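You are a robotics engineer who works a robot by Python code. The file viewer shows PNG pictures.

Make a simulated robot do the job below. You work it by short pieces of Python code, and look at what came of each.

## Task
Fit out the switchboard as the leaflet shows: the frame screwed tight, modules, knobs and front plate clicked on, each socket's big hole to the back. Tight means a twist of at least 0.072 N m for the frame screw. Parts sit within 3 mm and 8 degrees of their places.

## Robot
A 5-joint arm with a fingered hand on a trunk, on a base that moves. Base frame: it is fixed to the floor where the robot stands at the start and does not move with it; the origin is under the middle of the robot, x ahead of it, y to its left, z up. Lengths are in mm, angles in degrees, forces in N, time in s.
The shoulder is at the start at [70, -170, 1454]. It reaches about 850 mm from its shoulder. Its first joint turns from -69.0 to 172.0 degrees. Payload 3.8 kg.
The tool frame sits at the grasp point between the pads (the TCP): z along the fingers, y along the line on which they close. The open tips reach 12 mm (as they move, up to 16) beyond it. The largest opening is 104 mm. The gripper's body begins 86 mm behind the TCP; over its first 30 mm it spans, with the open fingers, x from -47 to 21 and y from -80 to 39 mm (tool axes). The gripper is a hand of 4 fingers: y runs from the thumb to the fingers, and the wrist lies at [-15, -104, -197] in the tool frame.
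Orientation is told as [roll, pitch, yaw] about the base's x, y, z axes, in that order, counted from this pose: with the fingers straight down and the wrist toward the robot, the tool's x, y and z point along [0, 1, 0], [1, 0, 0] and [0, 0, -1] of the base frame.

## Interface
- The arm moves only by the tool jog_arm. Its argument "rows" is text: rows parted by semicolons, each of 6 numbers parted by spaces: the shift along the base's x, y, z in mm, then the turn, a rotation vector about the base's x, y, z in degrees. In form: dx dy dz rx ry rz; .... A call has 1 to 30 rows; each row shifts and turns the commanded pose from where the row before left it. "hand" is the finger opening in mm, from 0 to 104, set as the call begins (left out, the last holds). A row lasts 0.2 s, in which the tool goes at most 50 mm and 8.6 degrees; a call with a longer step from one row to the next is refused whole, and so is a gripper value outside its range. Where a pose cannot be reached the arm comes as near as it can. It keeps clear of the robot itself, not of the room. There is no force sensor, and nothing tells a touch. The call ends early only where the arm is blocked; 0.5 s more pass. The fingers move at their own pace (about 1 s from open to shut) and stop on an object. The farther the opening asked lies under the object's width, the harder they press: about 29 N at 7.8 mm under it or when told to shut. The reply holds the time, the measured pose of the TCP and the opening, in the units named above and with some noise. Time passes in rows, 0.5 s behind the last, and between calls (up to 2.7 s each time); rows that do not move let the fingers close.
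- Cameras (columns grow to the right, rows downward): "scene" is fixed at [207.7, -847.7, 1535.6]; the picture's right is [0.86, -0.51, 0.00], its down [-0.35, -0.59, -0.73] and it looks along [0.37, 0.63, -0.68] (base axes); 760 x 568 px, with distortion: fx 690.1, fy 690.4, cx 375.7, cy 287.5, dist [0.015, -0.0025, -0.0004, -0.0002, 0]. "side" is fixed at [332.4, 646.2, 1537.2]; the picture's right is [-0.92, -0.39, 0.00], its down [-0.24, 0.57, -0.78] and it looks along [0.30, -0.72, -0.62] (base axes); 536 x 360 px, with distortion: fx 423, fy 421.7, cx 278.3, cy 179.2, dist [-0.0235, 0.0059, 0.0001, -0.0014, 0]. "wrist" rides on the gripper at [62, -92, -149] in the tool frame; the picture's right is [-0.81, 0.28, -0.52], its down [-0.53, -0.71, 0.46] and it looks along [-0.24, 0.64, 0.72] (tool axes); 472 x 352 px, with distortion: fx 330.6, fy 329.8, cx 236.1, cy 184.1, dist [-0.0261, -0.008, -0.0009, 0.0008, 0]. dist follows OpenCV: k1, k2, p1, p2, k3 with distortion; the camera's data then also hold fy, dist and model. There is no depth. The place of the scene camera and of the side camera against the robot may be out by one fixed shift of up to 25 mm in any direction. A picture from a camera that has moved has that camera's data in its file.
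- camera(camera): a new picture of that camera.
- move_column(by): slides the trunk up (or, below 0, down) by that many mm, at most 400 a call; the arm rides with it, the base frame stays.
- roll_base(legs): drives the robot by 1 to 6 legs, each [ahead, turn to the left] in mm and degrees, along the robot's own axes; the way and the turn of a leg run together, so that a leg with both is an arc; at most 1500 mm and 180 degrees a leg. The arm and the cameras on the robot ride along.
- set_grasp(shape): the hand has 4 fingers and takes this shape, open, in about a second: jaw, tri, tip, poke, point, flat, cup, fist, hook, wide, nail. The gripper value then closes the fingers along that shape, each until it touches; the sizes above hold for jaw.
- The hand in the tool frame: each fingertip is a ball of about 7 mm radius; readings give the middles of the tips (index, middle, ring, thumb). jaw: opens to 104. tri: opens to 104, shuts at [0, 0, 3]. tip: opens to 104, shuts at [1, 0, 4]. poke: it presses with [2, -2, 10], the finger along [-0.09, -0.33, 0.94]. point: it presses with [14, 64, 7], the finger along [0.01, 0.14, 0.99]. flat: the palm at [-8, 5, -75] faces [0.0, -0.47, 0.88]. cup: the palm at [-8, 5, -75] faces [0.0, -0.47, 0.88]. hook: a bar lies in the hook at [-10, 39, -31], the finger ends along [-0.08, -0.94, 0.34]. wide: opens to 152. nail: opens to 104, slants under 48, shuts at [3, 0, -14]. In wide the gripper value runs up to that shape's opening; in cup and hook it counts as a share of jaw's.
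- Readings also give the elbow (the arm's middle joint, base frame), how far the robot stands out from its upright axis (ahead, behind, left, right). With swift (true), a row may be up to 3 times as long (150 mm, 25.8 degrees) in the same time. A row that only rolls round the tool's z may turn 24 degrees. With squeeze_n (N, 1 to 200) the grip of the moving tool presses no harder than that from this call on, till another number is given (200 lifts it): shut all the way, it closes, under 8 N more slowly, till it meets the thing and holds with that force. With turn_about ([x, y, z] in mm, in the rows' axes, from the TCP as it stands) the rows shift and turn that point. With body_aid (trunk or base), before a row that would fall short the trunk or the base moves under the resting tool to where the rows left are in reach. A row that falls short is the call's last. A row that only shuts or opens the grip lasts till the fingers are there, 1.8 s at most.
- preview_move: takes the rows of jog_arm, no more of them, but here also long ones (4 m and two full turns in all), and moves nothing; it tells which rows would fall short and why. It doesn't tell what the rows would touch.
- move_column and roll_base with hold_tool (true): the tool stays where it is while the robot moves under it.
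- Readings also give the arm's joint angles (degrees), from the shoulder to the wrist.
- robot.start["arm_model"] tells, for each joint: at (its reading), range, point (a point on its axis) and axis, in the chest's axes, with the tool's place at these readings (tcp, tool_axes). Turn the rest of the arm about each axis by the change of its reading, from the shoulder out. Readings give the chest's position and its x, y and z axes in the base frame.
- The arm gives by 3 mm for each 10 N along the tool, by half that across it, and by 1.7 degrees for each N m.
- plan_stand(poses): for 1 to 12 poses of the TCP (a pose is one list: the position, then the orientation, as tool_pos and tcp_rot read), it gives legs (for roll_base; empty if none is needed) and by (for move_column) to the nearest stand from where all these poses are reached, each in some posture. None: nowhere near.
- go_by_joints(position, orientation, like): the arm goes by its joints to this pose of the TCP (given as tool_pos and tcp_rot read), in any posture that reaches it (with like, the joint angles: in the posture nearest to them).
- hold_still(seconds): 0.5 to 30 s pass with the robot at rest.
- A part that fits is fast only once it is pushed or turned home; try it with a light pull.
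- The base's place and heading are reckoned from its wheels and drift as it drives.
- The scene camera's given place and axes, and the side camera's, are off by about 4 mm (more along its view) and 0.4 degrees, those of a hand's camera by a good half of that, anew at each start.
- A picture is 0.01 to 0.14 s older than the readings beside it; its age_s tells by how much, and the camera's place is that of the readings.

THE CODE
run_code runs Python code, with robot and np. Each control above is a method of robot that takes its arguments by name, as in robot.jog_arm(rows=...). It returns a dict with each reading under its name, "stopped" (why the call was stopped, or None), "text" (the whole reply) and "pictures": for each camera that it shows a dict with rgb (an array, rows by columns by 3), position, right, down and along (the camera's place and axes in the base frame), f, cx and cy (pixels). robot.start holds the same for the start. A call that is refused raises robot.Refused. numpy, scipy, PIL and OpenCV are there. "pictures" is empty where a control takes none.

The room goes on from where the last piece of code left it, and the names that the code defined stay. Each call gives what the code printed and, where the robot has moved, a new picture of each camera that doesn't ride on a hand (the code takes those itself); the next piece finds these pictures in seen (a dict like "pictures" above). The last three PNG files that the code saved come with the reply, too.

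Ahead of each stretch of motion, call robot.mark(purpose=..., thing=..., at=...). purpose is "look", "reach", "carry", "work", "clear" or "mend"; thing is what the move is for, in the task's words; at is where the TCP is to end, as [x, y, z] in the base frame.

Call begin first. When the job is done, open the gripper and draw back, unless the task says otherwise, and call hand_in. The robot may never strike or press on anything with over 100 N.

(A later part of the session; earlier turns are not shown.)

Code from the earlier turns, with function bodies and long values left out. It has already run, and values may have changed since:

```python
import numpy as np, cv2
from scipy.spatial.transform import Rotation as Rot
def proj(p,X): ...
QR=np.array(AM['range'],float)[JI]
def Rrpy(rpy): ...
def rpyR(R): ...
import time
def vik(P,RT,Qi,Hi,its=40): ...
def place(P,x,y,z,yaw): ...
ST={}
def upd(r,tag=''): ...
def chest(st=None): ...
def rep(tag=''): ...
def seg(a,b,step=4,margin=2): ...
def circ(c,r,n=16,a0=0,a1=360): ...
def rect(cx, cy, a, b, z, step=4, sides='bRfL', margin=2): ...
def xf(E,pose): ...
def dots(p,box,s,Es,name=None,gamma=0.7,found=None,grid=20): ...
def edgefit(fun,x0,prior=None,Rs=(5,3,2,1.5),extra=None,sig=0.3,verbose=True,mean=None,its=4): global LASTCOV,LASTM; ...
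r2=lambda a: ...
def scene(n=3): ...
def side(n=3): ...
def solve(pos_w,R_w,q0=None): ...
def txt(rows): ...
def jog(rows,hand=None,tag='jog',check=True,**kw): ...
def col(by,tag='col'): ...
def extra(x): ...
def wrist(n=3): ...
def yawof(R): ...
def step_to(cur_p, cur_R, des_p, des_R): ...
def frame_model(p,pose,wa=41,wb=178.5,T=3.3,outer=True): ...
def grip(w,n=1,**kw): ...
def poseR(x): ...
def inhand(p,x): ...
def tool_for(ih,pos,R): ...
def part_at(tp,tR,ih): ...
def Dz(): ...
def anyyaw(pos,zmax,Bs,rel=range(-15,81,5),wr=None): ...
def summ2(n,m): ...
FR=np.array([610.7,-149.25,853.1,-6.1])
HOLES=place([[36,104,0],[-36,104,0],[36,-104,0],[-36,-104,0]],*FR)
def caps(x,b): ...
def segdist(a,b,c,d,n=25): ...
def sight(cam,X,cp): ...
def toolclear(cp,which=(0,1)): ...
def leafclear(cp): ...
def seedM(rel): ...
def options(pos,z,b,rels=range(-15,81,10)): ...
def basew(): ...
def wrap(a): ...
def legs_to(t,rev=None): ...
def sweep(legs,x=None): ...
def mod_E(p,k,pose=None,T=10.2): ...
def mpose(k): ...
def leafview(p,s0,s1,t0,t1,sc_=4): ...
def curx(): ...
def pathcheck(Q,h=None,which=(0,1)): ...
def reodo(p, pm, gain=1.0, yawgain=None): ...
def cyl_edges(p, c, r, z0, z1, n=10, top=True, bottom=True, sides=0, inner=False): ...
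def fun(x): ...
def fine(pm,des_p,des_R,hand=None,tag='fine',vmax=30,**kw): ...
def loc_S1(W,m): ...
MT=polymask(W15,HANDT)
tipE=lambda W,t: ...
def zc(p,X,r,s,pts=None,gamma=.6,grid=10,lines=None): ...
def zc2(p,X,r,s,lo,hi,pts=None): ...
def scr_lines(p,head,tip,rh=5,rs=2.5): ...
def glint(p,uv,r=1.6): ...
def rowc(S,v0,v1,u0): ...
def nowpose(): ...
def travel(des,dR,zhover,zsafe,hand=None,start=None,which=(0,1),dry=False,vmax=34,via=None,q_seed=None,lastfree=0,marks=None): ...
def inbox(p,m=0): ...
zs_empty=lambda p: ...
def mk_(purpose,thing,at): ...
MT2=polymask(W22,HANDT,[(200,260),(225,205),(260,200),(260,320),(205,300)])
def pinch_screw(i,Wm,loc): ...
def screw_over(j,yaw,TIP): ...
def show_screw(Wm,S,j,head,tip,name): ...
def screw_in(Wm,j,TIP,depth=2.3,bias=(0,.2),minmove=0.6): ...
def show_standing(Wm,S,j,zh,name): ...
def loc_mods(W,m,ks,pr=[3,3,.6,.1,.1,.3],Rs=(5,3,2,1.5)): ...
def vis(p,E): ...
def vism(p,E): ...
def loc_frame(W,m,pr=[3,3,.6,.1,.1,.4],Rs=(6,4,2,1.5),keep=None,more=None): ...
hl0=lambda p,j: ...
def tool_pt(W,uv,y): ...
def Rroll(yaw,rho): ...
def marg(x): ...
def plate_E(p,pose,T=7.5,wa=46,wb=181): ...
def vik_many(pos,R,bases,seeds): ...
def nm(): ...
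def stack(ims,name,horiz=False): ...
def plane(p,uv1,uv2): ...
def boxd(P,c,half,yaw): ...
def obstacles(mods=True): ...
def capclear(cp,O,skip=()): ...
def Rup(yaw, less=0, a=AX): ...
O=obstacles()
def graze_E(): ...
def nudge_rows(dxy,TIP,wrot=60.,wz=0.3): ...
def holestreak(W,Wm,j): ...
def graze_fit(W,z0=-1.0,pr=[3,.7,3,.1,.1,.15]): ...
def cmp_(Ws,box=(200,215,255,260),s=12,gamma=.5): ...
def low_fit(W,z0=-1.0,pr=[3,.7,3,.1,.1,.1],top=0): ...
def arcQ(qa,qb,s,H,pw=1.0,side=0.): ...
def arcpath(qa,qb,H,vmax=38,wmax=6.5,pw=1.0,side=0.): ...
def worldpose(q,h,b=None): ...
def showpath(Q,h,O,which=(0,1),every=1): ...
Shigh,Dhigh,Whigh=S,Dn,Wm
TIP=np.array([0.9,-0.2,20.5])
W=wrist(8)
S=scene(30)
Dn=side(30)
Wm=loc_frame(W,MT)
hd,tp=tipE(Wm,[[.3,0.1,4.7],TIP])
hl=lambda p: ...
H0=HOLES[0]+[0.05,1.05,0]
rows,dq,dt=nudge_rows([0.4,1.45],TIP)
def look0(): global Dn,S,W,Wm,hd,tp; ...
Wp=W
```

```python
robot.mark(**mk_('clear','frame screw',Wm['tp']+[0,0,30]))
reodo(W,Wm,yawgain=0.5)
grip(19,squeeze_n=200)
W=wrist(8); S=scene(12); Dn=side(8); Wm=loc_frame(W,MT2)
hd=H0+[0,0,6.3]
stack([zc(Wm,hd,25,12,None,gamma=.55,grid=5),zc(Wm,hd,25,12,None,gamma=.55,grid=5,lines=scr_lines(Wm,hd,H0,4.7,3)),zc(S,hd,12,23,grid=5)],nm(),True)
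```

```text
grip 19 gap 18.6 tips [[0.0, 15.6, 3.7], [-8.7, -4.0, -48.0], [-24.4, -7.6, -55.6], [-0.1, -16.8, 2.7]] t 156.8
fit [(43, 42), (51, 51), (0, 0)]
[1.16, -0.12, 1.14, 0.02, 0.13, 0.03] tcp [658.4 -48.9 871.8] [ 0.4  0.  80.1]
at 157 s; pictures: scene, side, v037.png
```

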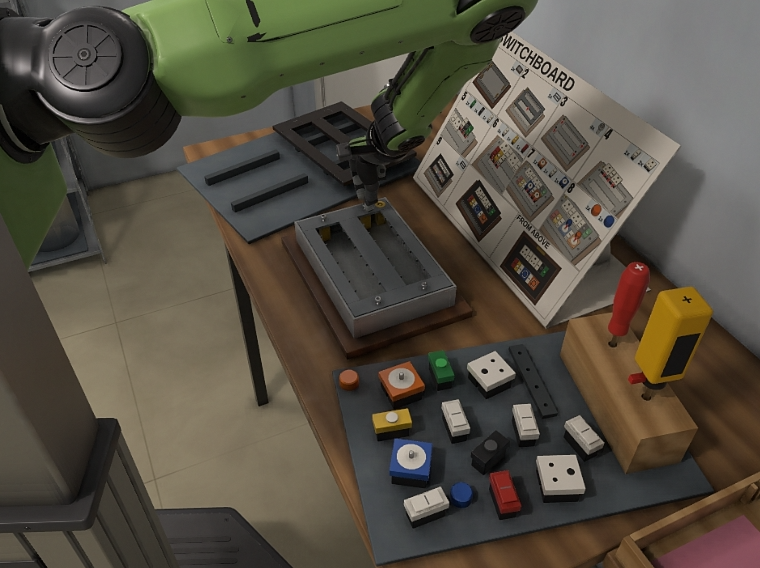

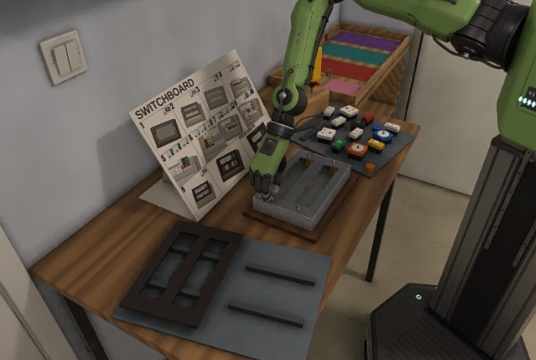

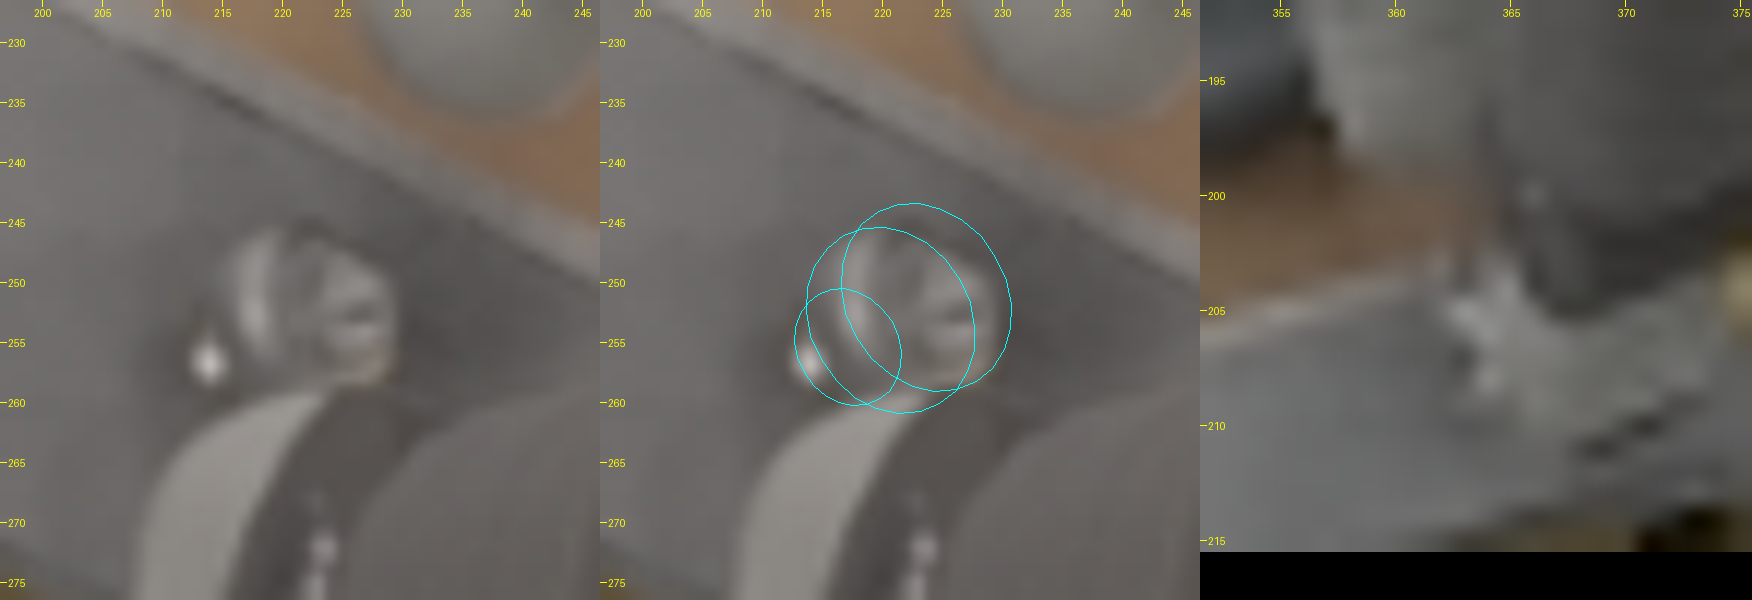

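```python
S=scene(16); Dn=side(16)
dc=np.array([741,-566,960.])
stack([zc(S,dc,75,6,None,gamma=.8,grid=20),zc(Dn,dc,45,10,None,gamma=.7,grid=10)],nm(),True)
HT=np.array(HOLES).copy(); HT[0]=H0; HT[1]=HOLES[1]+[0.05,1.0,0]
DP=np.array([742.0,-565.4,985.])
gx,gy,gh=np.meshgrid(np.arange(-40,161,20),np.arange(-460,-199,20),np.arange(35,86,5),indexing='ij'); G2=np.c_[gx.ravel(),gy.ravel(),gh.ravel()].astype(float)
G2=G2[(np.hypot(G2[:,0]-430,G2[:,1]+605)>350)]
def batch(pos,R,B,seed):
    Rb=Rot.from_euler('z',B[:,2:3],degrees=True).as_matrix()
    P=np.einsum('nji,nj->ni',Rb,np.array(pos)-np.c_[B[:,:2],np.zeros(len(B))]); P[:,2]-=300
    RT=Rb.transpose(0,2,1)@R
    X,e,pts=vik(P,RT,seed if np.ndim(seed)==2 else np.tile(seed,(len(P),1)),np.full(len(P),1050.),35); X[:,5]+=300
    mg=np.minimum(X[:,:5]-QR[:,0],QR[:,1]-X[:,:5]).min(1); return X,np.where(e<.5,mg,-99)
Xp,mp=batch(DP,Rrpy([0,0,72]),G2,np.array([seedM(72-b[2]) for b in G2]))
okp=(mp>5)&(Xp[:,5]<1487-75); print(len(G2),okp.sum())
G3=G2[okp]; Xp=Xp[okp]; mp=mp[okp]; best=[]
for j in range(4):
    sc=np.full(len(G3),-99.); by=np.zeros(len(G3)); bx=np.zeros((len(G3),6))
    for yaw in range(40,111,8):
        X,m=batch(np.r_[HT[j][:2],1015],Rrpy([0,0,yaw]),G3,np.array([seedM(yaw-b[2]) for b in G3]))
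        s=np.minimum(m,(1487-35-X[:,5])/3); k=s>sc; sc[k]=s[k]; by[k]=yaw; bx[k]=X[k]
    best.append((sc,by,bx))
tot=np.min([b[0] for b in best]+[mp,(1487-75-Xp[:,5])/3+4],0)
for i in np.argsort(-tot)[:25]: print(G3[i],'%.0f'%tot[i],'pick',np.round(Xp[i]),[(int(b[1][i]),int(b[0][i]),int(b[2][i][5])) for b in best])
print(basew())
```

```text
1606 515
[ -40. -460.   70.] 10 pick [ -53.   85.   12.   79.   83. 1264.] [(72, 10, 1165), (80, 10, 1205), (88, 14, 1379), (96, 13, 1412)]
[ -20. -460.   70.] 10 pick [ -53.   80.   24.   67.   79. 1339.] [(72, 11, 1203), (80, 10, 1224), (88, 13, 1396), (104, 12, 1413)]
[   0. -460.   70.] 10 pick [ -53.   77.   31.   60.   75. 1382.] [(72, 11, 1230), (88, 10, 1195), (88, 13, 1409), (104, 9, 1422)]
[ -20. -400.   65.] 10 pick [ -54.   85.   15.   80.   79. 1272.] [(72, 12, 1219), (80, 11, 1235), (88, 13, 1402), (104, 9, 1422)]
[   0. -360.   60.] 9 pick [ -54.   86.   21.   76.   76. 1294.] [(72, 9, 1220), (80, 8, 1224), (88, 13, 1407), (104, 8, 1425)]
[ -20. -440.   70.] 8 pick [ -53.   80.   18.   73.   78. 1319.] [(80, 14, 1182), (88, 14, 1216), (88, 13, 1410), (104, 7, 1428)]
[ -20. -420.   65.] 8 pick [ -54.   85.   22.   72.   79. 1304.] [(72, 8, 1187), (80, 7, 1202), (88, 14, 1388), (104, 12, 1408)]
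[  40. -360.   60.] 7 pick [ -55.   79.   35.   62.   69. 1384.] [(80, 10, 1216), (88, 7, 1206), (104, 10, 1414), (40, 7, 1429)]
[   0. -420.   65.] 7 pick [ -54.   81.   30.   64.   75. 1355.] [(72, 8, 1213), (80, 7, 1216), (88, 13, 1402), (104, 11, 1417)]
[  20. -420.   65.] 7 pick [ -54.   78.   36.   59.   72. 1392.] [(80, 9, 1184), (88, 6, 1182), (96, 13, 1405), (104, 9, 1424)]
[   0. -400.   65.] 7 pick [ -54.   81.   25.   69.   75. 1339.] [(80, 12, 1197), (88, 11, 1212), (96, 12, 1405), (104, 6, 1431)]
[  20. -360.   60.] 6 pick [ -55.   82.   29.   68.   72. 1347.] [(80, 10, 1196), (88, 8, 1197), (96, 12, 1411), (40, 6, 1433)]
[  20. -320.   55.] 6 pick [ -55.   87.   25.   75.   74. 1300.] [(72, 7, 1210), (80, 5, 1203), (88, 12, 1410), (104, 7, 1428)]
[   0. -440.   70.] 5 pick [ -53.   76.   26.   65.   75. 1371.] [(80, 15, 1214), (88, 14, 1232), (96, 12, 1413), (104, 4, 1437)]
[  40. -320.   55.] 5 pick [ -55.   84.   32.   68.   70. 1347.] [(80, 7, 1184), (88, 4, 1168), (96, 11, 1414), (40, 7, 1428)]
[ -20. -380.   60.] 5 pick [ -54.   90.   16.   81.   81. 1244.] [(72, 5, 1158), (80, 4, 1169), (88, 14, 1378), (96, 12, 1409)]
[  20. -400.   65.] 5 pick [ -54.   77.   31.   63.   72. 1381.] [(80, 12, 1220), (88, 11, 1224), (104, 11, 1408), (40, 4, 1438)]
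[   0. -380.   60.] 4 pick [ -54.   86.   28.   70.   76. 1319.] [(72, 6, 1188), (80, 4, 1185), (80, 14, 1403), (104, 11, 1411)]
[   0. -340.   60.] 4 pick [ -54.   87.   11.   86.   77. 1245.] [(80, 13, 1210), (88, 13, 1227), (96, 11, 1409), (104, 4, 1438)]
[  60. -320.   55.] 4 pick [ -56.   81.   38.   63.   67. 1381.] [(80, 7, 1201), (88, 4, 1174), (104, 10, 1417), (40, 9, 1424)]
[ -40. -440.   65.] 4 pick [ -53.   90.   16.   78.   84. 1247.] [(64, 5, 1189), (72, 4, 1204), (104, 15, 1320), (88, 14, 1399)]
[  20. -380.   60.] 4 pick [ -55.   82.   34.   63.   73. 1362.] [(72, 6, 1209), (80, 3, 1196), (88, 13, 1406), (104, 10, 1419)]
[ -20. -440.   65.] 4 pick [ -54.   85.   28.   67.   79. 1322.] [(64, 5, 1218), (80, 3, 1161), (96, 14, 1359), (88, 14, 1408)]
[  20. -300.   55.] 4 pick [ -55.   88.   16.   84.   74. 1260.] [(80, 11, 1205), (88, 10, 1213), (96, 11, 1413), (104, 3, 1440)]
[  60. -340.   60.] 4 pick [ -55.   76.   35.   62.   66. 1402.] [(88, 14, 1233), (96, 11, 1226), (104, 4, 1437), (40, 3, 1441)]
[ 114.7 -239.5   61.2]
at 157 s; pictures: v038.png
```

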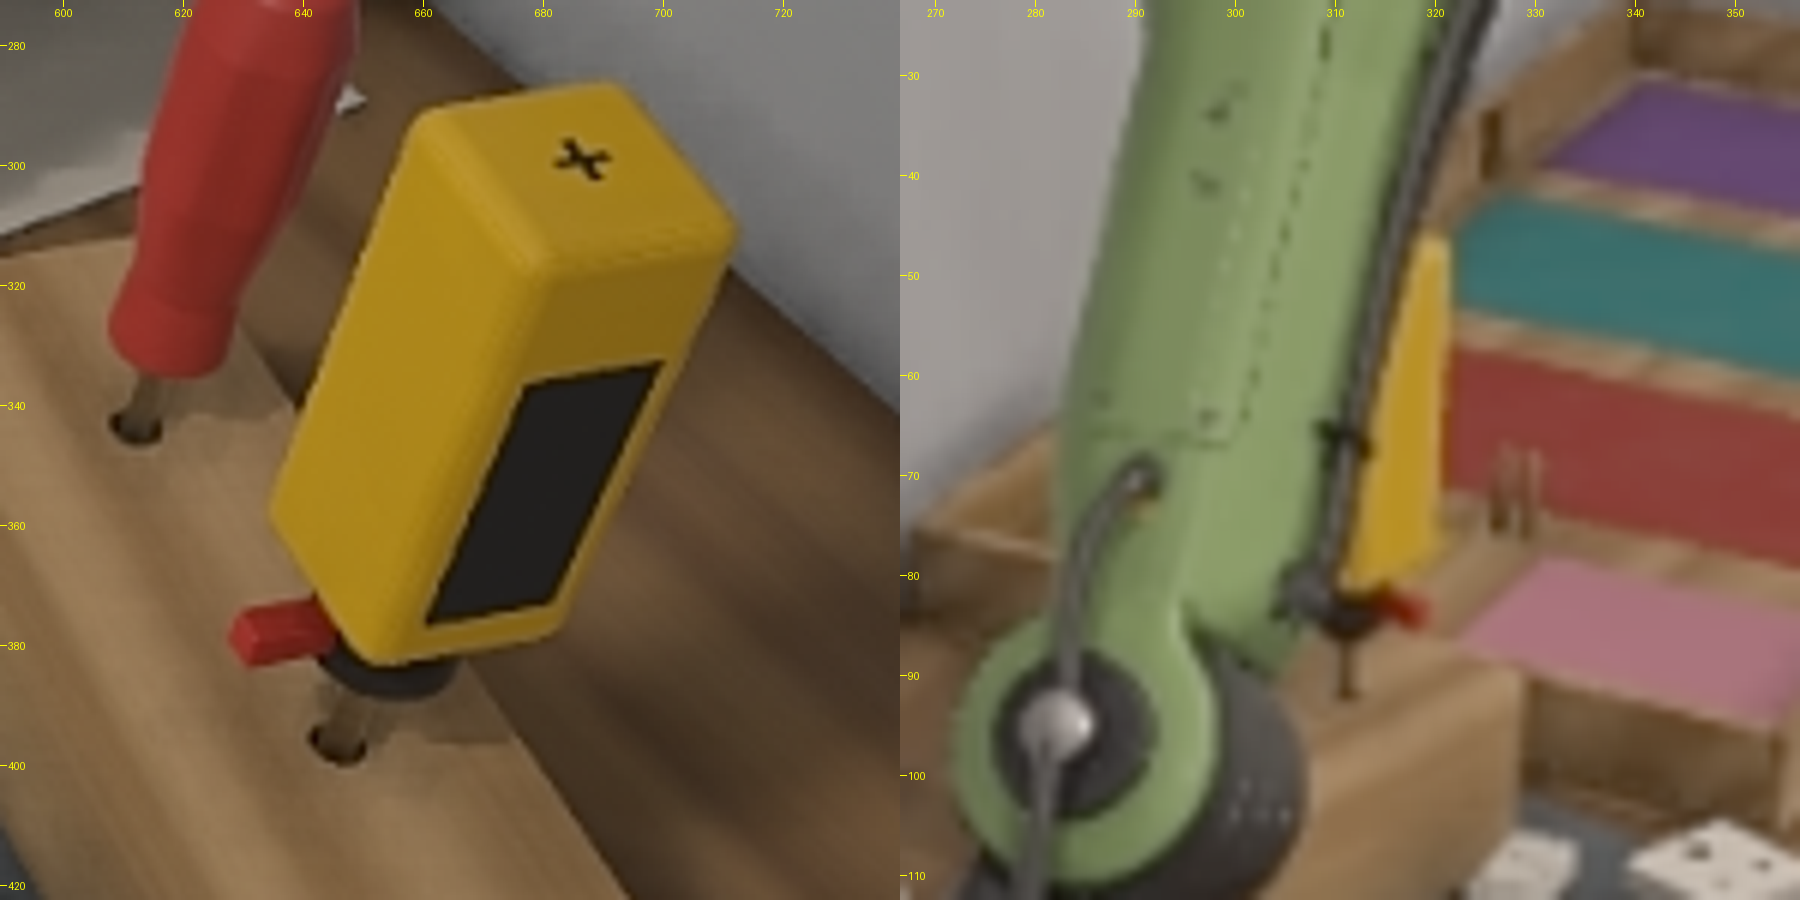

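```python
gx,gy,gh=np.meshgrid(np.arange(-40,201,40),np.arange(-480,-159,40),np.arange(40,91,7),indexing='ij'); G2=np.c_[gx.ravel(),gy.ravel(),gh.ravel()].astype(float)
G2=np.vstack([basew(),G2[(np.hypot(G2[:,0]-430,G2[:,1]+605)>350)]]); t0=time.time()
def batch2(pos,R,B,yaw):
    X,m=batch(pos,R,B,np.array([seedM(yaw-b[2]) for b in B]))
    for sd in ([-30,40,80,20,10],[-45,95,120,-70,70]):
        X2,m2=batch(pos,R,B,np.array(sd,float)); k=m2>m+.5; X[k]=X2[k]; m[k]=m2[k]
    return X,m
RR={}
for rho in (-45,-30,-15):
    Xp,mp=batch2(DP,Rroll(72,rho),G2,72); sp=np.minimum(mp,(1487-65-Xp[:,5])/3+4); print(rho,'here',np.round(Xp[0]),mp[0],'ok',(sp>5).sum())
    k=sp>5; k[0]=True; G3=G2[k]; Xp=Xp[k]; sp=sp[k]; best=[]
    for j in range(4):
        sc=np.full(len(G3),-99.); by=np.zeros(len(G3)); bx=np.zeros((len(G3),6))
        for yaw in range(45,126,10):
            X,m=batch2(np.r_[HT[j][:2],1015],Rroll(yaw,rho),G3,yaw)
            s=np.minimum(m,(1487-30-X[:,5])/3); kk_=s>sc; sc[kk_]=s[kk_]; by[kk_]=yaw; bx[kk_]=X[kk_]
        best.append((sc,by,bx))
    tot=np.min([b[0] for b in best]+[sp],0); RR[rho]=(G3,Xp,sp,best,tot); print('n>8',(tot>8).sum(),'n>14',(tot>14).sum(),time.time()-t0)
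    for i in [0]+list(np.argsort(-tot)[:8]): print(G3[i],'%.0f'%tot[i],'pick',np.round(Xp[i]),[(int(b[1][i]),int(b[0][i]),int(b[2][i][5])) for b in best])
```

```text
-45 here [  -7.   43.    2.   81.   -4. 1575.] -99.0 ok 41
n>8 2 n>14 0 5.885572671890259
[ 114.7 -239.5   61.2] -99 pick [  -7.   43.    2.   81.   -4. 1575.] [(115, 20, 1396), (125, 17, 1388), (125, -34, 1560), (125, -38, 1571)]
[ -40. -160.   40.] 11 pick [ -34.   86.   34.   47.   33. 1260.] [(95, 11, 1104), (115, 21, 1120), (65, 31, 1360), (125, 16, 1407)]
[ -40. -240.   47.] 11 pick [ -31.   73.   40.   35.   24. 1373.] [(105, 11, 1066), (115, 16, 1098), (125, 25, 1364), (55, 13, 1334)]
[   0. -160.   40.] 7 pick [ -33.   77.   38.   42.   24. 1346.] [(105, 18, 1123), (125, 27, 1165), (125, 22, 1381), (125, 6, 1436)]
[   0. -200.   47.] 6 pick [ -29.   67.   32.   42.   18. 1411.] [(115, 31, 1197), (125, 27, 1238), (125, 11, 1422), (45, 5, 1328)]
[ -40. -200.   47.] 5 pick [ -32.   75.   31.   44.   26. 1341.] [(115, 25, 1135), (125, 33, 1202), (55, 27, 1360), (125, 4, 1443)]
[ -40. -160.   47.] -0 pick [ -33.   79.   19.   56.   31. 1281.] [(115, 36, 1222), (125, 33, 1278), (45, 21, 1391), (125, 0, 1457)]
[  40. -160.   40.] -0 pick [ -31.   69.   39.   41.   16. 1410.] [(115, 26, 1162), (125, 18, 1209), (125, 13, 1417), (125, 0, 1458)]
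[ -40. -240.   54.] -6 pick [ -28.   67.   23.   45.   21. 1397.] [(115, 35, 1219), (125, 34, 1262), (125, 10, 1424), (125, -6, 1475)]
-30 here [ -32.   49.   10.   59.   20. 1535.] 7.563475896178778 ok 69
n>8 7 n>14 1 12.92363166809082
[ 114.7 -239.5   61.2] -34 pick [ -32.   49.   10.   59.   20. 1535.] [(105, 22, 1380), (125, 19, 1383), (125, -26, 1535), (125, -29, 1545)]
[   0. -200.   47.] 15 pick [ -43.   80.   31.   53.   42. 1341.] [(115, 21, 1183), (115, 24, 1242), (125, 15, 1407), (45, 15, 1397)]
[ -40. -280.   54.] 13 pick [ -42.   78.   32.   46.   45. 1359.] [(105, 16, 1168), (115, 19, 1195), (125, 18, 1385), (55, 13, 1400)]
[   0. -160.   40.] 11 pick [ -44.   90.   29.   60.   47. 1261.] [(95, 10, 1160), (115, 15, 1159), (55, 18, 1391), (45, 15, 1384)]
[ -40. -320.   61.] 10 pick [ -40.   71.   28.   45.   42. 1404.] [(115, 24, 1200), (55, 29, 1343), (125, 13, 1416), (55, 11, 1416)]
[ -40. -200.   47.] 10 pick [ -44.   90.   18.   66.   52. 1222.] [(105, 17, 1159), (115, 22, 1208), (115, 18, 1388), (45, 10, 1404)]
[   0. -240.   47.] 10 pick [ -43.   79.   41.   43.   41. 1375.] [(105, 9, 1115), (115, 11, 1125), (65, 20, 1396), (65, 16, 1407)]
[  40. -160.   40.] 10 pick [ -44.   82.   38.   51.   39. 1348.] [(105, 15, 1175), (115, 19, 1203), (55, 16, 1407), (45, 9, 1388)]
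[ -40. -240.   54.] 8 pick [ -43.   80.   21.   58.   47. 1312.] [(105, 25, 1235), (125, 29, 1252), (125, 16, 1403), (45, 7, 1419)]
-15 here [ -48.   58.   22.   61.   40. 1478.] 18.45310264701297 ok 94
n>8 4 n>14 0 20.42278265953064
[ 114.7 -239.5   61.2] -26 pick [ -48.   58.   22.   61.   40. 1478.] [(105, 17, 1390), (105, 17, 1379), (125, -19, 1514), (115, -26, 1535)]
[ -40. -360.   61.] 11 pick [ -50.   82.   28.   57.   64. 1338.] [(95, 11, 1156), (105, 11, 1179), (95, 15, 1408), (125, 11, 1417)]
[ -40. -440.   68.] 11 pick [ -49.   76.   34.   46.   64. 1396.] [(85, 10, 1217), (105, 10, 1163), (105, 16, 1393), (125, 13, 1410)]
[   0. -280.   54.] 9 pick [ -50.   82.   29.   61.   59. 1341.] [(95, 13, 1214), (105, 14, 1224), (115, 12, 1411), (45, 8, 1430)]
[  40. -280.   54.] 8 pick [ -50.   75.   37.   52.   52. 1410.] [(105, 15, 1216), (115, 14, 1217), (125, 9, 1428), (45, 10, 1421)]
[   0. -360.   61.] 7 pick [ -49.   75.   37.   48.   57. 1412.] [(95, 12, 1211), (105, 12, 1210), (115, 13, 1413), (55, 9, 1426)]
[ -40. -400.   68.] 6 pick [ -49.   75.   25.   55.   63. 1374.] [(95, 18, 1218), (105, 18, 1241), (115, 14, 1405), (125, 6, 1437)]
[  40. -160.   40.] 6 pick [ -50.   96.   16.   83.   62. 1198.] [(95, 9, 1167), (105, 10, 1189), (105, 12, 1415), (45, 6, 1438)]
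[   0. -240.   47.] 6 pick [ -51.   91.   26.   67.   62. 1274.] [(85, 5, 1180), (95, 5, 1174), (95, 15, 1405), (55, 10, 1424)]
at 157 s; pictures: none, as the robot has not moved
```

```python
b0=basew(); hd_=np.array([np.cos(np.radians(b0[2])),np.sin(np.radians(b0[2]))])
for back in (110,125,140,155,170):
    b=np.r_[b0[:2]-back*hd_,b0[2]]; B=b[None]
    X,m=batch(np.array([742,-565.4,993.]),Rrpy([0,0,72]),B,seedM(72-b[2])); s='back %d %s pick %s mg %.0f |'%(back,np.round(b),np.round(X[0]),m[0])
    for j in (3,2,0,1):
        o=[]
        for yaw in range(40,121,6):
            X,m=batch(np.r_[HT[j][:2],1025],Rrpy([0,0,yaw]),B,seedM(yaw-b[2]))
            if m[0]>3 and X[0,5]<1470: o.append('%d:%d/%d'%(yaw,m[0],X[0,5]))
        s+='\n   hole %d '%j+' '.join(o)
    print(s)
```

```text
back 110 [  62. -336.   61.] pick [ -55.   74.   33.   64.   65. 1412.] mg 11 |
   hole 3 40:13/1466 118:4/1469
   hole 2 94:9/1468 100:8/1462 106:8/1456 112:7/1450 118:6/1444
   hole 0 52:6/1372 58:11/1350 64:14/1332 70:16/1317 76:17/1303 82:17/1288 88:18/1272 94:17/1254 100:16/1231 106:15/1201 112:13/1152
   hole 1 58:5/1357 64:8/1337 70:11/1322 76:13/1310 82:14/1298 88:15/1287 94:15/1274 100:15/1259 106:14/1241 112:13/1217 118:12/1181
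back 125 [  55. -349.   61.] pick [ -55.   75.   34.   63.   67. 1410.] mg 11 |
   hole 3 40:11/1452 46:12/1461 52:13/1469 106:7/1467 112:6/1463 118:5/1459
   hole 2 40:10/1465 46:11/1468 82:11/1466 88:11/1462 94:10/1457 100:9/1451 106:9/1445 112:8/1438 118:7/1432
   hole 0 52:5/1367 58:9/1341 64:11/1321 70:13/1302 76:14/1285 82:15/1266 88:15/1246 94:14/1221 100:13/1187 106:10/1123
   hole 1 58:3/1352 64:6/1329 70:8/1311 76:10/1295 82:11/1281 88:12/1265 94:12/1248 100:12/1228 106:11/1200 112:9/1153
back 140 [  47. -362.   61.] pick [ -55.   77.   35.   61.   68. 1407.] mg 11 |
   hole 3 40:9/1443 46:11/1450 52:12/1457 58:13/1462 64:12/1466 70:12/1468 76:12/1469 82:11/1468 88:10/1466 94:10/1464 100:9/1461 106:8/1457 112:7/1453 118:7/1448
   hole 2 40:9/1456 46:11/1458 52:12/1460 58:12/1462 64:13/1462 70:12/1461 76:12/1459 82:12/1455 88:11/1451 94:11/1445 100:10/1439 106:9/1433 112:9/1426 118:8/1419
   hole 0 52:4/1361 58:7/1332 64:9/1308 70:11/1286 76:12/1265 82:12/1241 88:12/1214 94:11/1178 100:8/1099
   hole 1 64:4/1320 70:6/1298 76:8/1279 82:9/1261 88:10/1241 94:10/1217 100:9/1186 106:7/1124
back 155 [  40. -375.   61.] pick [ -55.   78.   37.   60.   69. 1403.] mg 11 |
   hole 3 40:8/1437 46:10/1441 52:12/1446 58:12/1451 64:13/1455 70:12/1457 76:12/1458 82:12/1457 88:11/1456 94:11/1453 100:10/1450 106:9/1446 112:9/1442 118:8/1437
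   hole 2 40:8/1449 46:10/1449 52:11/1450 58:12/1451 64:13/1451 70:13/1450 76:13/1447 82:12/1443 88:12/1439 94:12/1433 100:11/1427 106:11/1420 112:10/1413 118:9/1405
   hole 0 52:3/1354 58:5/1322 64:7/1294 70:9/1268 76:9/1242 82:10/1212 88:9/1173 94:6/1094
   hole 1 70:4/1285 76:5/1262 82:6/1238 88:7/1211 94:6/1177 100:4/1103
back 170 [  33. -389.   61.] pick [ -55.   79.   38.   59.   71. 1399.] mg 11 |
   hole 3 40:6/1433 46:9/1434 52:11/1437 58:12/1441 64:13/1444 70:13/1446 76:13/1447 82:12/1446 88:12/1444 94:12/1442 100:11/1438 106:10/1434 112:10/1430 118:9/1425
   hole 2 40:7/1442 46:9/1441 52:11/1440 58:12/1440 64:13/1440 70:13/1438 76:13/1435 82:13/1431 88:13/1426 94:12/1420 100:12/1413 106:12/1406 112:11/1398 118:10/1390
   hole 0 58:3/1311 64:5/1279 70:6/1248 76:7/1216 82:7/1175 88:5/1105
   hole 1 76:3/1242 82:4/1211 88:4/1174
at 157 s; pictures: none, as the robot has not moved
```

```python
col(1466-chest()[0][2]); rep('up')
Wtop=wrist(10); Stop=scene(16); Dtop=side(16); Wtopm=loc_frame(Wtop,MT2,pr=[2,2,.6,.06,.06,.15])
DP=np.array([741.7,-565.6,993.]); robot.mark(**mk_('reach','screwdriver',DP))
sweep([[-150,0]])
upd(robot.roll_base(legs=[[-150,0]]),'base'); rep('back')
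W=wrist(8); Wm=loc_frame(W,MT2,pr=[6,6,1,.1,.1,.5],Rs=(10,6,4,2,1.5))
stack([dots(Wtopm,(0,0,472,352),2,Wtopm['E']),dots(Wm,(0,0,472,352),2,Wm['E'])],nm(),True)
```

```text
up t 159.8 tcp [656.1, -41.3, 1087.0] [0.3, -0.1, 80.3] gap 18.6 q [-50.6 108.8 108.4  -6.3  94. ] h 1464.2 base [ 113.4 -234.3   61.5] model err [ 1.3 -0.8  1.1] [0.09, 0.04, -0.17] 
fit [(51, 36), (76, 76), (24, 12)]
[0.65, -0.61, 0.28, 0.0, 0.02, -0.1] tcp [ 658.7  -49.4 1086.5] [ 0.3 -0.1 80. ]
legs [[-150.0, 0.0]] end [  42.2 -370.7   61.2] tools 318.89 wrist leaflet 260.44 fing table legs 453.09
back t 161.6 tcp [583.7, -175.0, 1088.0] [0.3, -0.2, 80.5] gap 18.6 q [-50.5 108.8 108.4  -6.3  94. ] h 1464.8 base [  40.4 -369.2   61.5] model err [ 0.9 -0.   0. ] [0.02, 0.13, 0.11] 
fit [(143, 98), (125, 125), (0, 0)]
[1.93, 2.61, -1.31, -0.0, -0.02, -0.14] tcp [ 586.6 -180.  1086. ] [ 0.2 -0.1 80. ]
at 162 s; pictures: scene, side, v039.png
```

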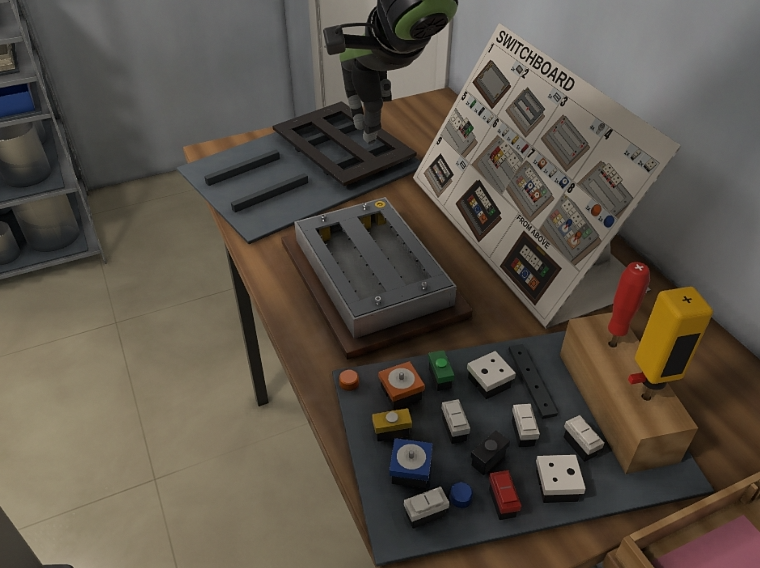

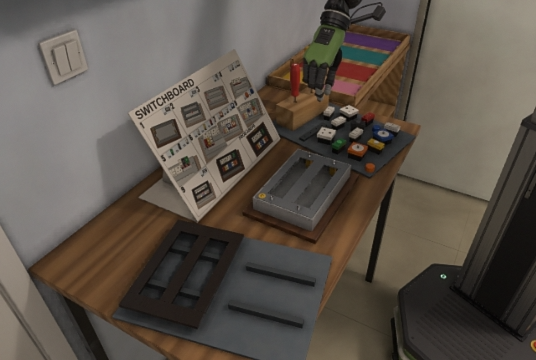

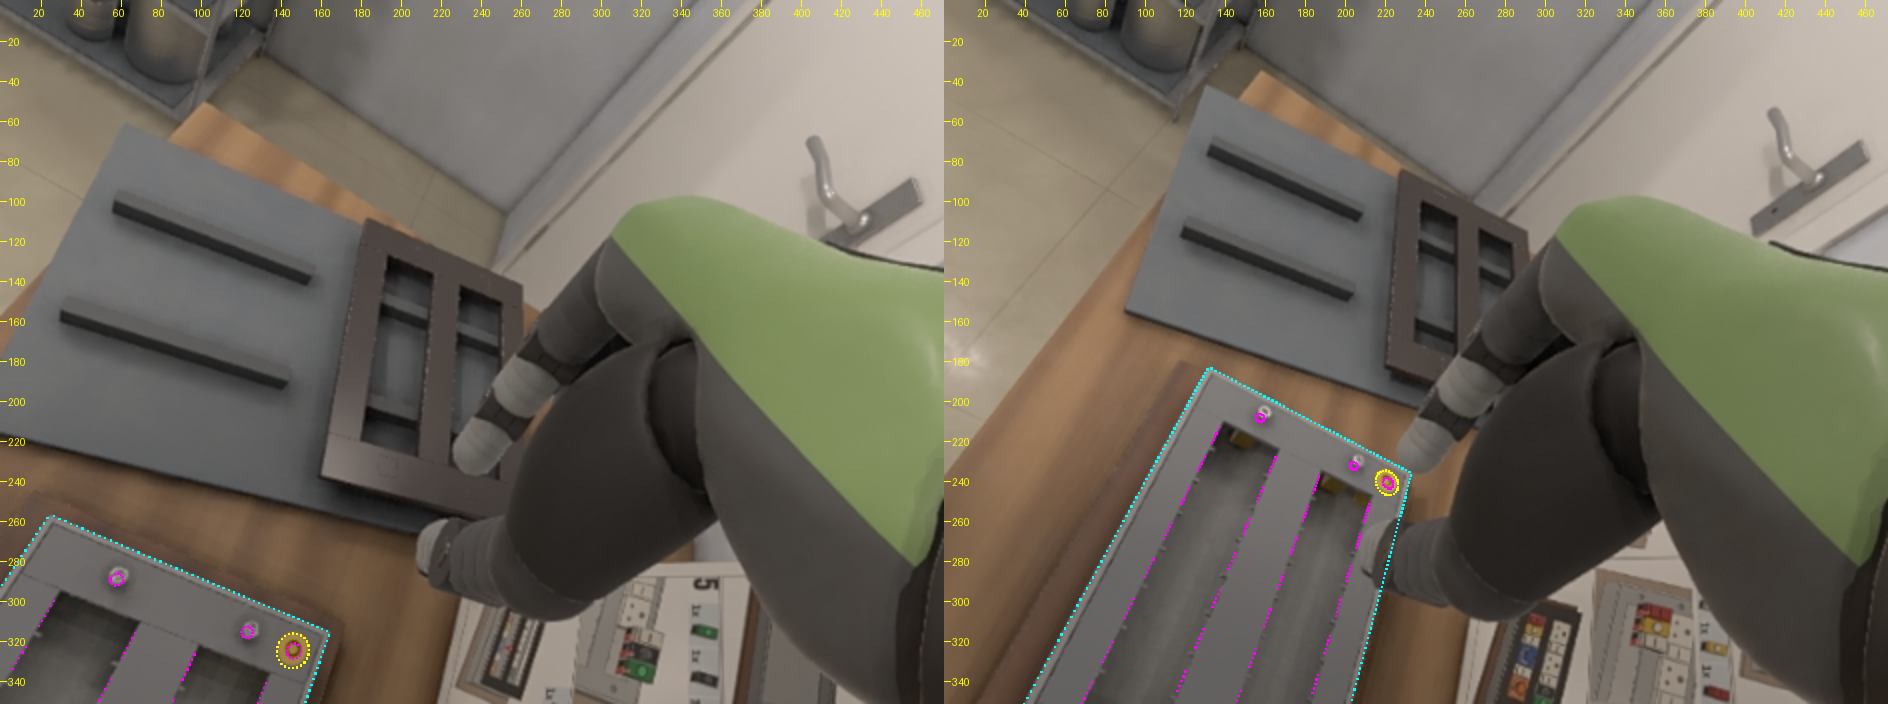

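```python
reodo(W,Wm)
S=scene(24); Dn=side(24)
def frame_E():
    return [(np.vstack([rect(-36,0,41,178.5,0,4),rect(36,0,41,178.5,0,4)]),-1),(circ((63.3,104,0),9,24),1)]
for ww,m in ((Whigh,MT),(Wtopm,MT2),(Wm,MT2),(S,None)):
    FE_=frame_E(); ks=[vism(ww,xf(e,FR)) for e,_ in FE_]
    d=edgefit(lambda d:[(ww,xf(e[k],[FR[0]+d[0],FR[1]+d[1],FR[2],FR[3]+d[2]]),q,m) for (e,q),k in zip(FE_,ks)],np.zeros(3),[2,2,.5],Rs=(2.5,2,1.5)); print(r2(d),r2(np.sqrt(np.diag(LASTCOV))))
ims=[]
for j in range(4):
    hd=HT[j]+[0,0,6.3]; ims.append(zc(S,hd,8,30,None,lines=scr_lines(S,hd,HT[j],4.7,3),gamma=.7,grid=5))
stack(ims,nm(),True)
ims=[]
for ww in (Wtopm,Wm):
  for j in range(2):
    hd=HT[j]+[0,0,6.3]; ims.append(zc(ww,hd,10,24,None,lines=scr_lines(ww,hd,HT[j],4.7,3),gamma=.6,grid=5))
stack(ims,nm(),True)
def drv_E(a=20.,b=20.,L=110.,rc=4.):
    # driver frame: origin top centre, x along the pad's normal
    return np.vstack([seg((-a-.0,-14,-25),(-a,14,-25),3,0),seg((-a,14,-25),(-a,14,-95),4,0),seg((-a,14,-95),(-a,-14,-95),3,0),seg((-a,-14,-95),(-a,-14,-25),4,0)])
DR0=[742.4,-565.2,1032.7,72.]
stack([dots(S,(600,270,730,420),6,[xf(rect(0,0,40,40,0,3),DR0),xf(rect(0,0,40,40,-110,3),DR0),xf(drv_E(),DR0)],gamma=.8),dots(Dn,(285,35,345,105),13,[xf(rect(0,0,40,40,0,3),DR0),xf(rect(0,0,40,40,-110,3),DR0)],grid=10)],nm(),True)
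```

```text
fit [(49, 45), (24, 10)]
[-0.03, 0.7, -0.05] [0.12, 0.07, 0.08]
fit [(48, 46), (24, 11)]
[-0.07, 0.64, -0.05] [0.13, 0.08, 0.09]
fit [(147, 136), (0, 0)]
[0.21, 0.91, 0.19] [0.04, 0.11, 0.05]
fit [(215, 206), (24, 21)]
[-0.09, 0.9, 0.07] [0.04, 0.11, 0.05]
at 162 s; pictures: v040.png, v041.png, v042.png
```

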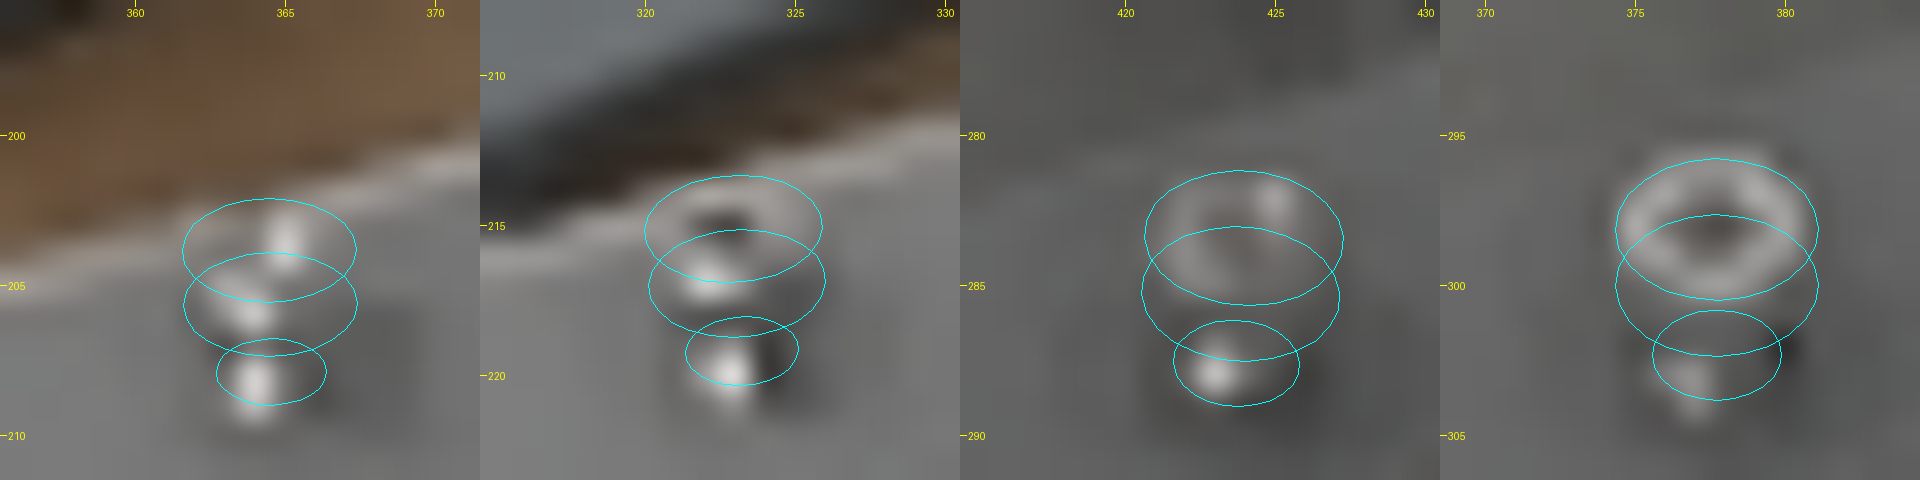

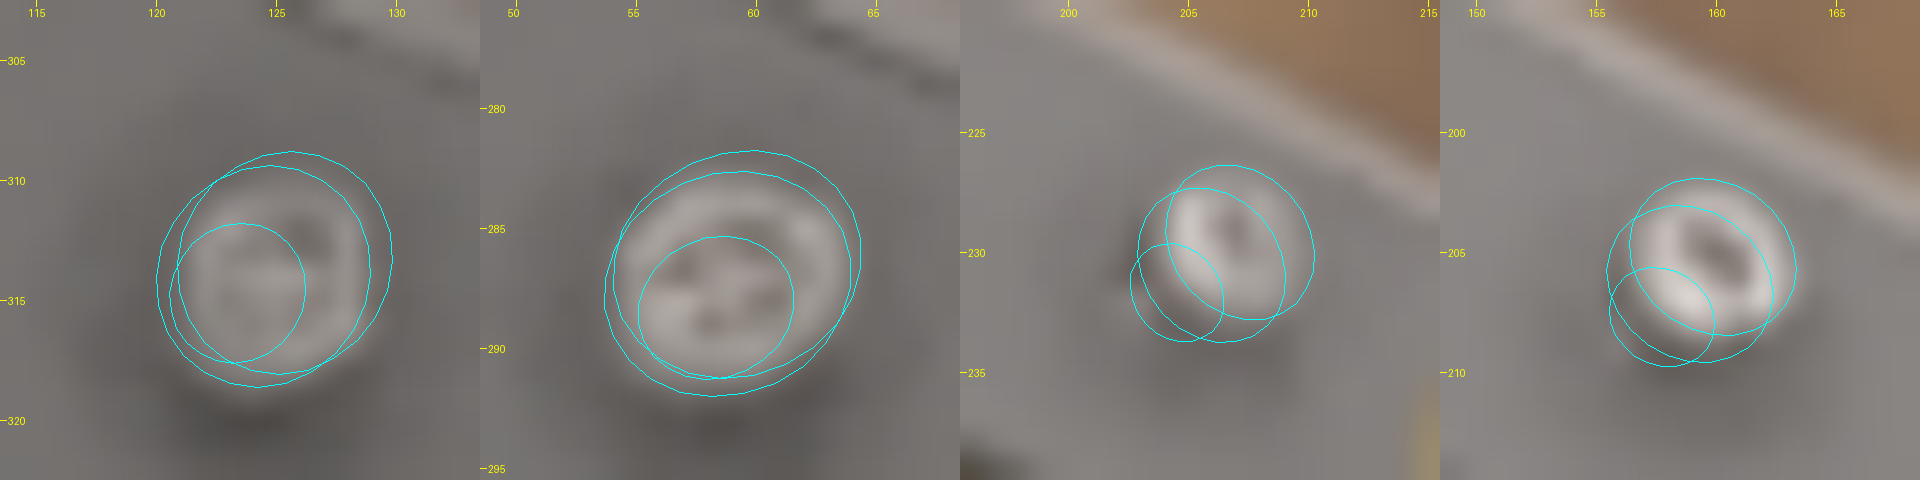

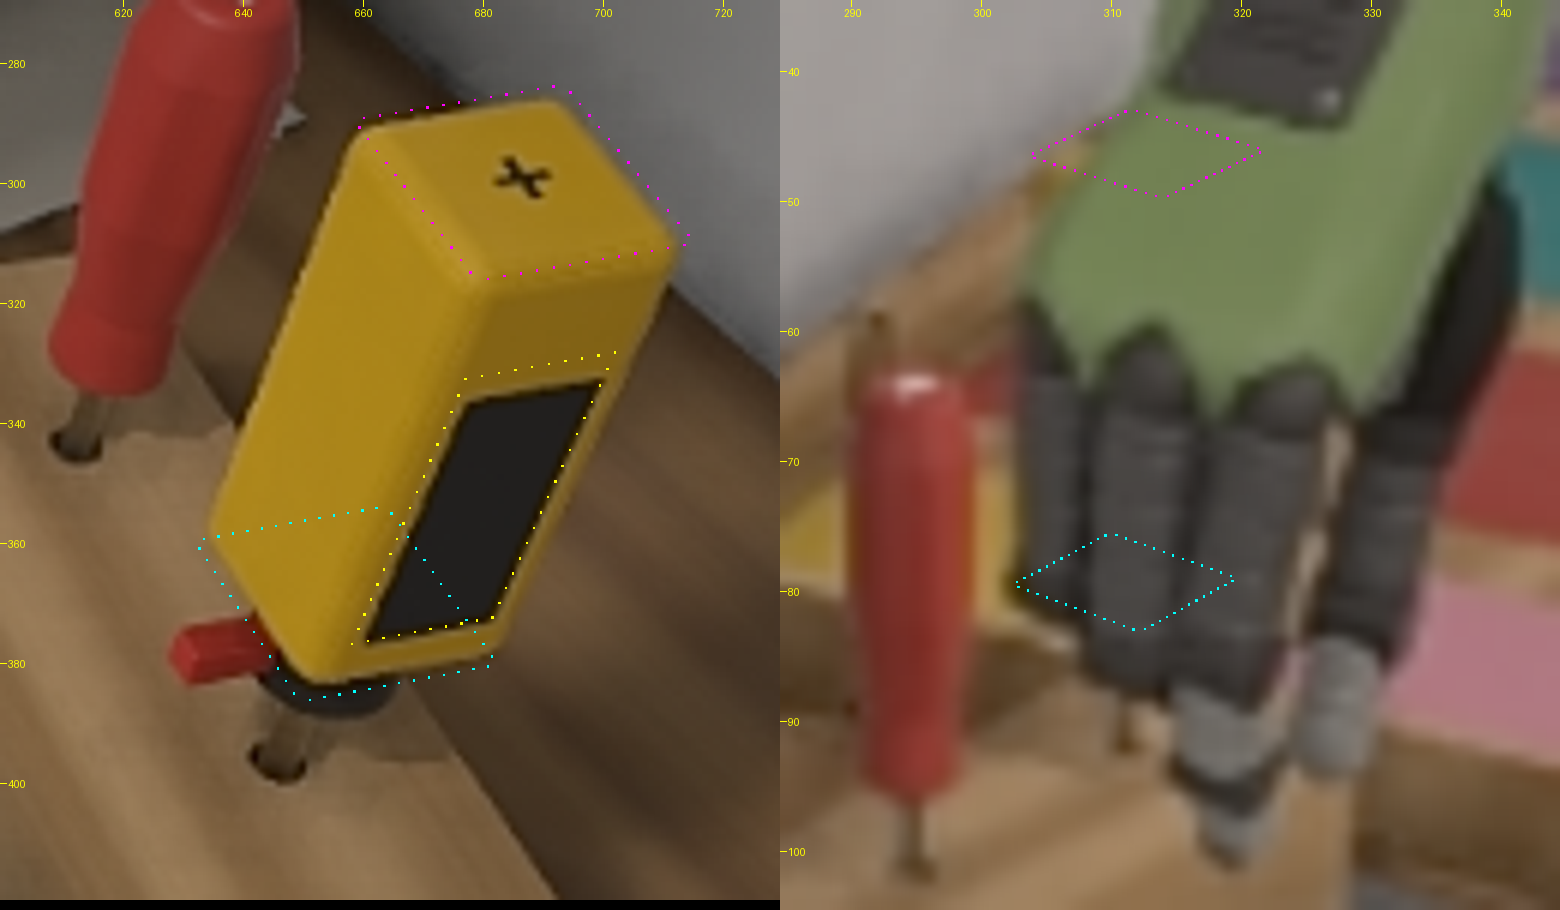

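```python
FR=[610.7,-148.45,853.1,-6.07]; HOLES=place([[36,104,0],[-36,104,0],[36,-104,0],[-36,-104,0]],*FR); print(HOLES)
dRd=Rrpy([0,0,72]); DP=np.array([741.6,-565.6,992.])
xa,_=solve(Wm['tp'],Wm['tR']); xb,e=solve(DP,dRd,seedM(11)); print(xa,xb,e)
Q,rows=arcpath(xa[:5],xb[:5],25); showpath(Q,xa[5],O,every=2); print(robot.preview_move(rows=txt(rows))['text'])
```

```text
[[ 657.5  -48.8  853.1]
 [ 585.9  -41.2  853.1]
 [ 635.5 -255.7  853.1]
 [ 563.9 -248.1  853.1]]
[ -50.5  108.9  108.2   -6.    94.1 1463.2] [ -54.9   77.7   36.3   60.5   68.9 1402.5] 1.1067791173684837e-05
0 [ 587. -180. 1086.] tilt 0 [-51. 109. 108.  -6.  94.] 225 fing box leaf 301 tool 318
2 [ 606. -184. 1089.] tilt 2 [-49. 106. 103.   0.  92.] 228 fing box leaf 286 tool 303
4 [ 635. -199. 1092.] tilt 5 [-49. 104.  95.  12.  91.] 232 thumb box leaf 261 tool 277
6 [ 670. -237. 1095.] tilt 9 [-49. 101.  83.  28.  89.] 234 thumb box leaf 227 tool 236
8 [ 703. -296. 1094.] tilt 11 [-51.  97.  70.  42.  87.] 236 fing box leaf 190 tool 176
10 [ 726. -366. 1090.] tilt 11 [-53.  93.  58.  52.  83.] 244 fing box leaf 162 tool 117
12 [ 739. -433. 1082.] tilt 8 [-55.  89.  50.  58.  79.] 251 thumb S1 leaf 148 tool 75
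14 [ 743. -491. 1071.] tilt 5 [-56.  85.  44.  60.  75.] 236 thumb W3 leaf 158 tool 41
16 [ 743. -535. 1061.] tilt 2 [-56.  81.  39.  60.  72.] 225 thumb W3 leaf 179 tool 14
18 [ 742. -566. 1053.] tilt 0 [-55.  78.  36.  60.  69.] 217 thumb W3 leaf 198 tool 7
every row is in reach
fingertips at the last pose, as now bent (base frame): [[746.0, -543.0, 1050.0], [749.0, -565.0, 1101.0], [763.0, -572.0, 1109.0], [736.0, -574.0, 1051.0]]
at 162 s; pictures: scene, side
```

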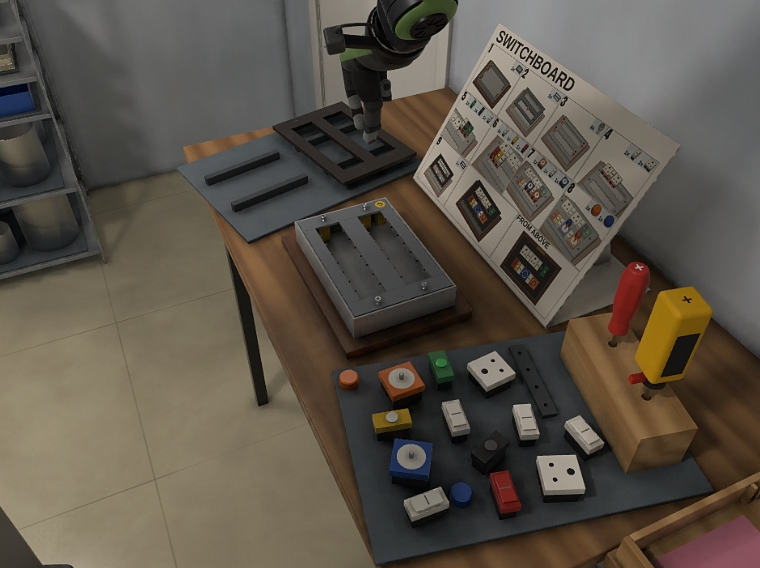

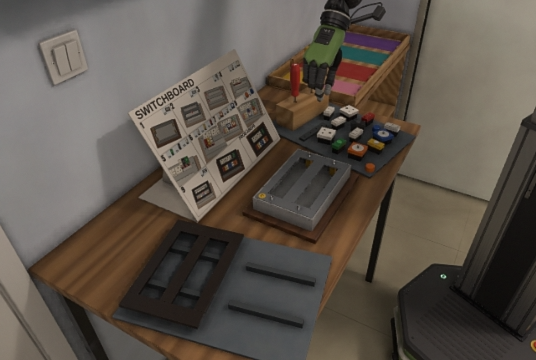

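```python
upd(robot.set_grasp(shape='tri'),'shape'); print(ST['fingertips'])
r=jog(rows,hand=64); rep('hover'); print(ST['fingertips'])
W=wrist(6); S=scene(8); Dn=side(8)
Ed=[xf(rect(0,0,40,40,-1.5,3),DR0),xf(drv_E(),DR0)]
stack([dots(W,(0,0,472,352),2.4,Ed),zc(S,[741,-566,1020],80,5,tipE(W,np.array(ST['fingertips'])),gamma=.8,grid=20)],nm(),True)
print(W['tp'],rpyR(W['tR']))
```

```text
[[8.2, 54.7, 3.3], [-8.8, 54.4, 3.8], [-25.1, -6.7, -54.7], [-0.3, -58.2, 2.2]]
hover t 166.7 tcp [743.2, -557.9, 1052.1] [0.1, -0.2, 72.3] gap 65.0 q [-54.8  77.5  36.3  60.5  68.8] h 1465.4 base [  41.6 -366.6   61.5] model err [ 1.9 -0.6 -1.6] [-0.0, -0.03, -0.01] 
[[8.1, 38.5, 4.1], [-9.1, 39.8, 4.1], [-25.6, -7.0, -56.1], [-0.6, -38.6, 3.4]]
[ 743.  -564.  1052.3] [ 0.2 -0.1 71.9]
at 167 s; pictures: scene, side, v043.png
```

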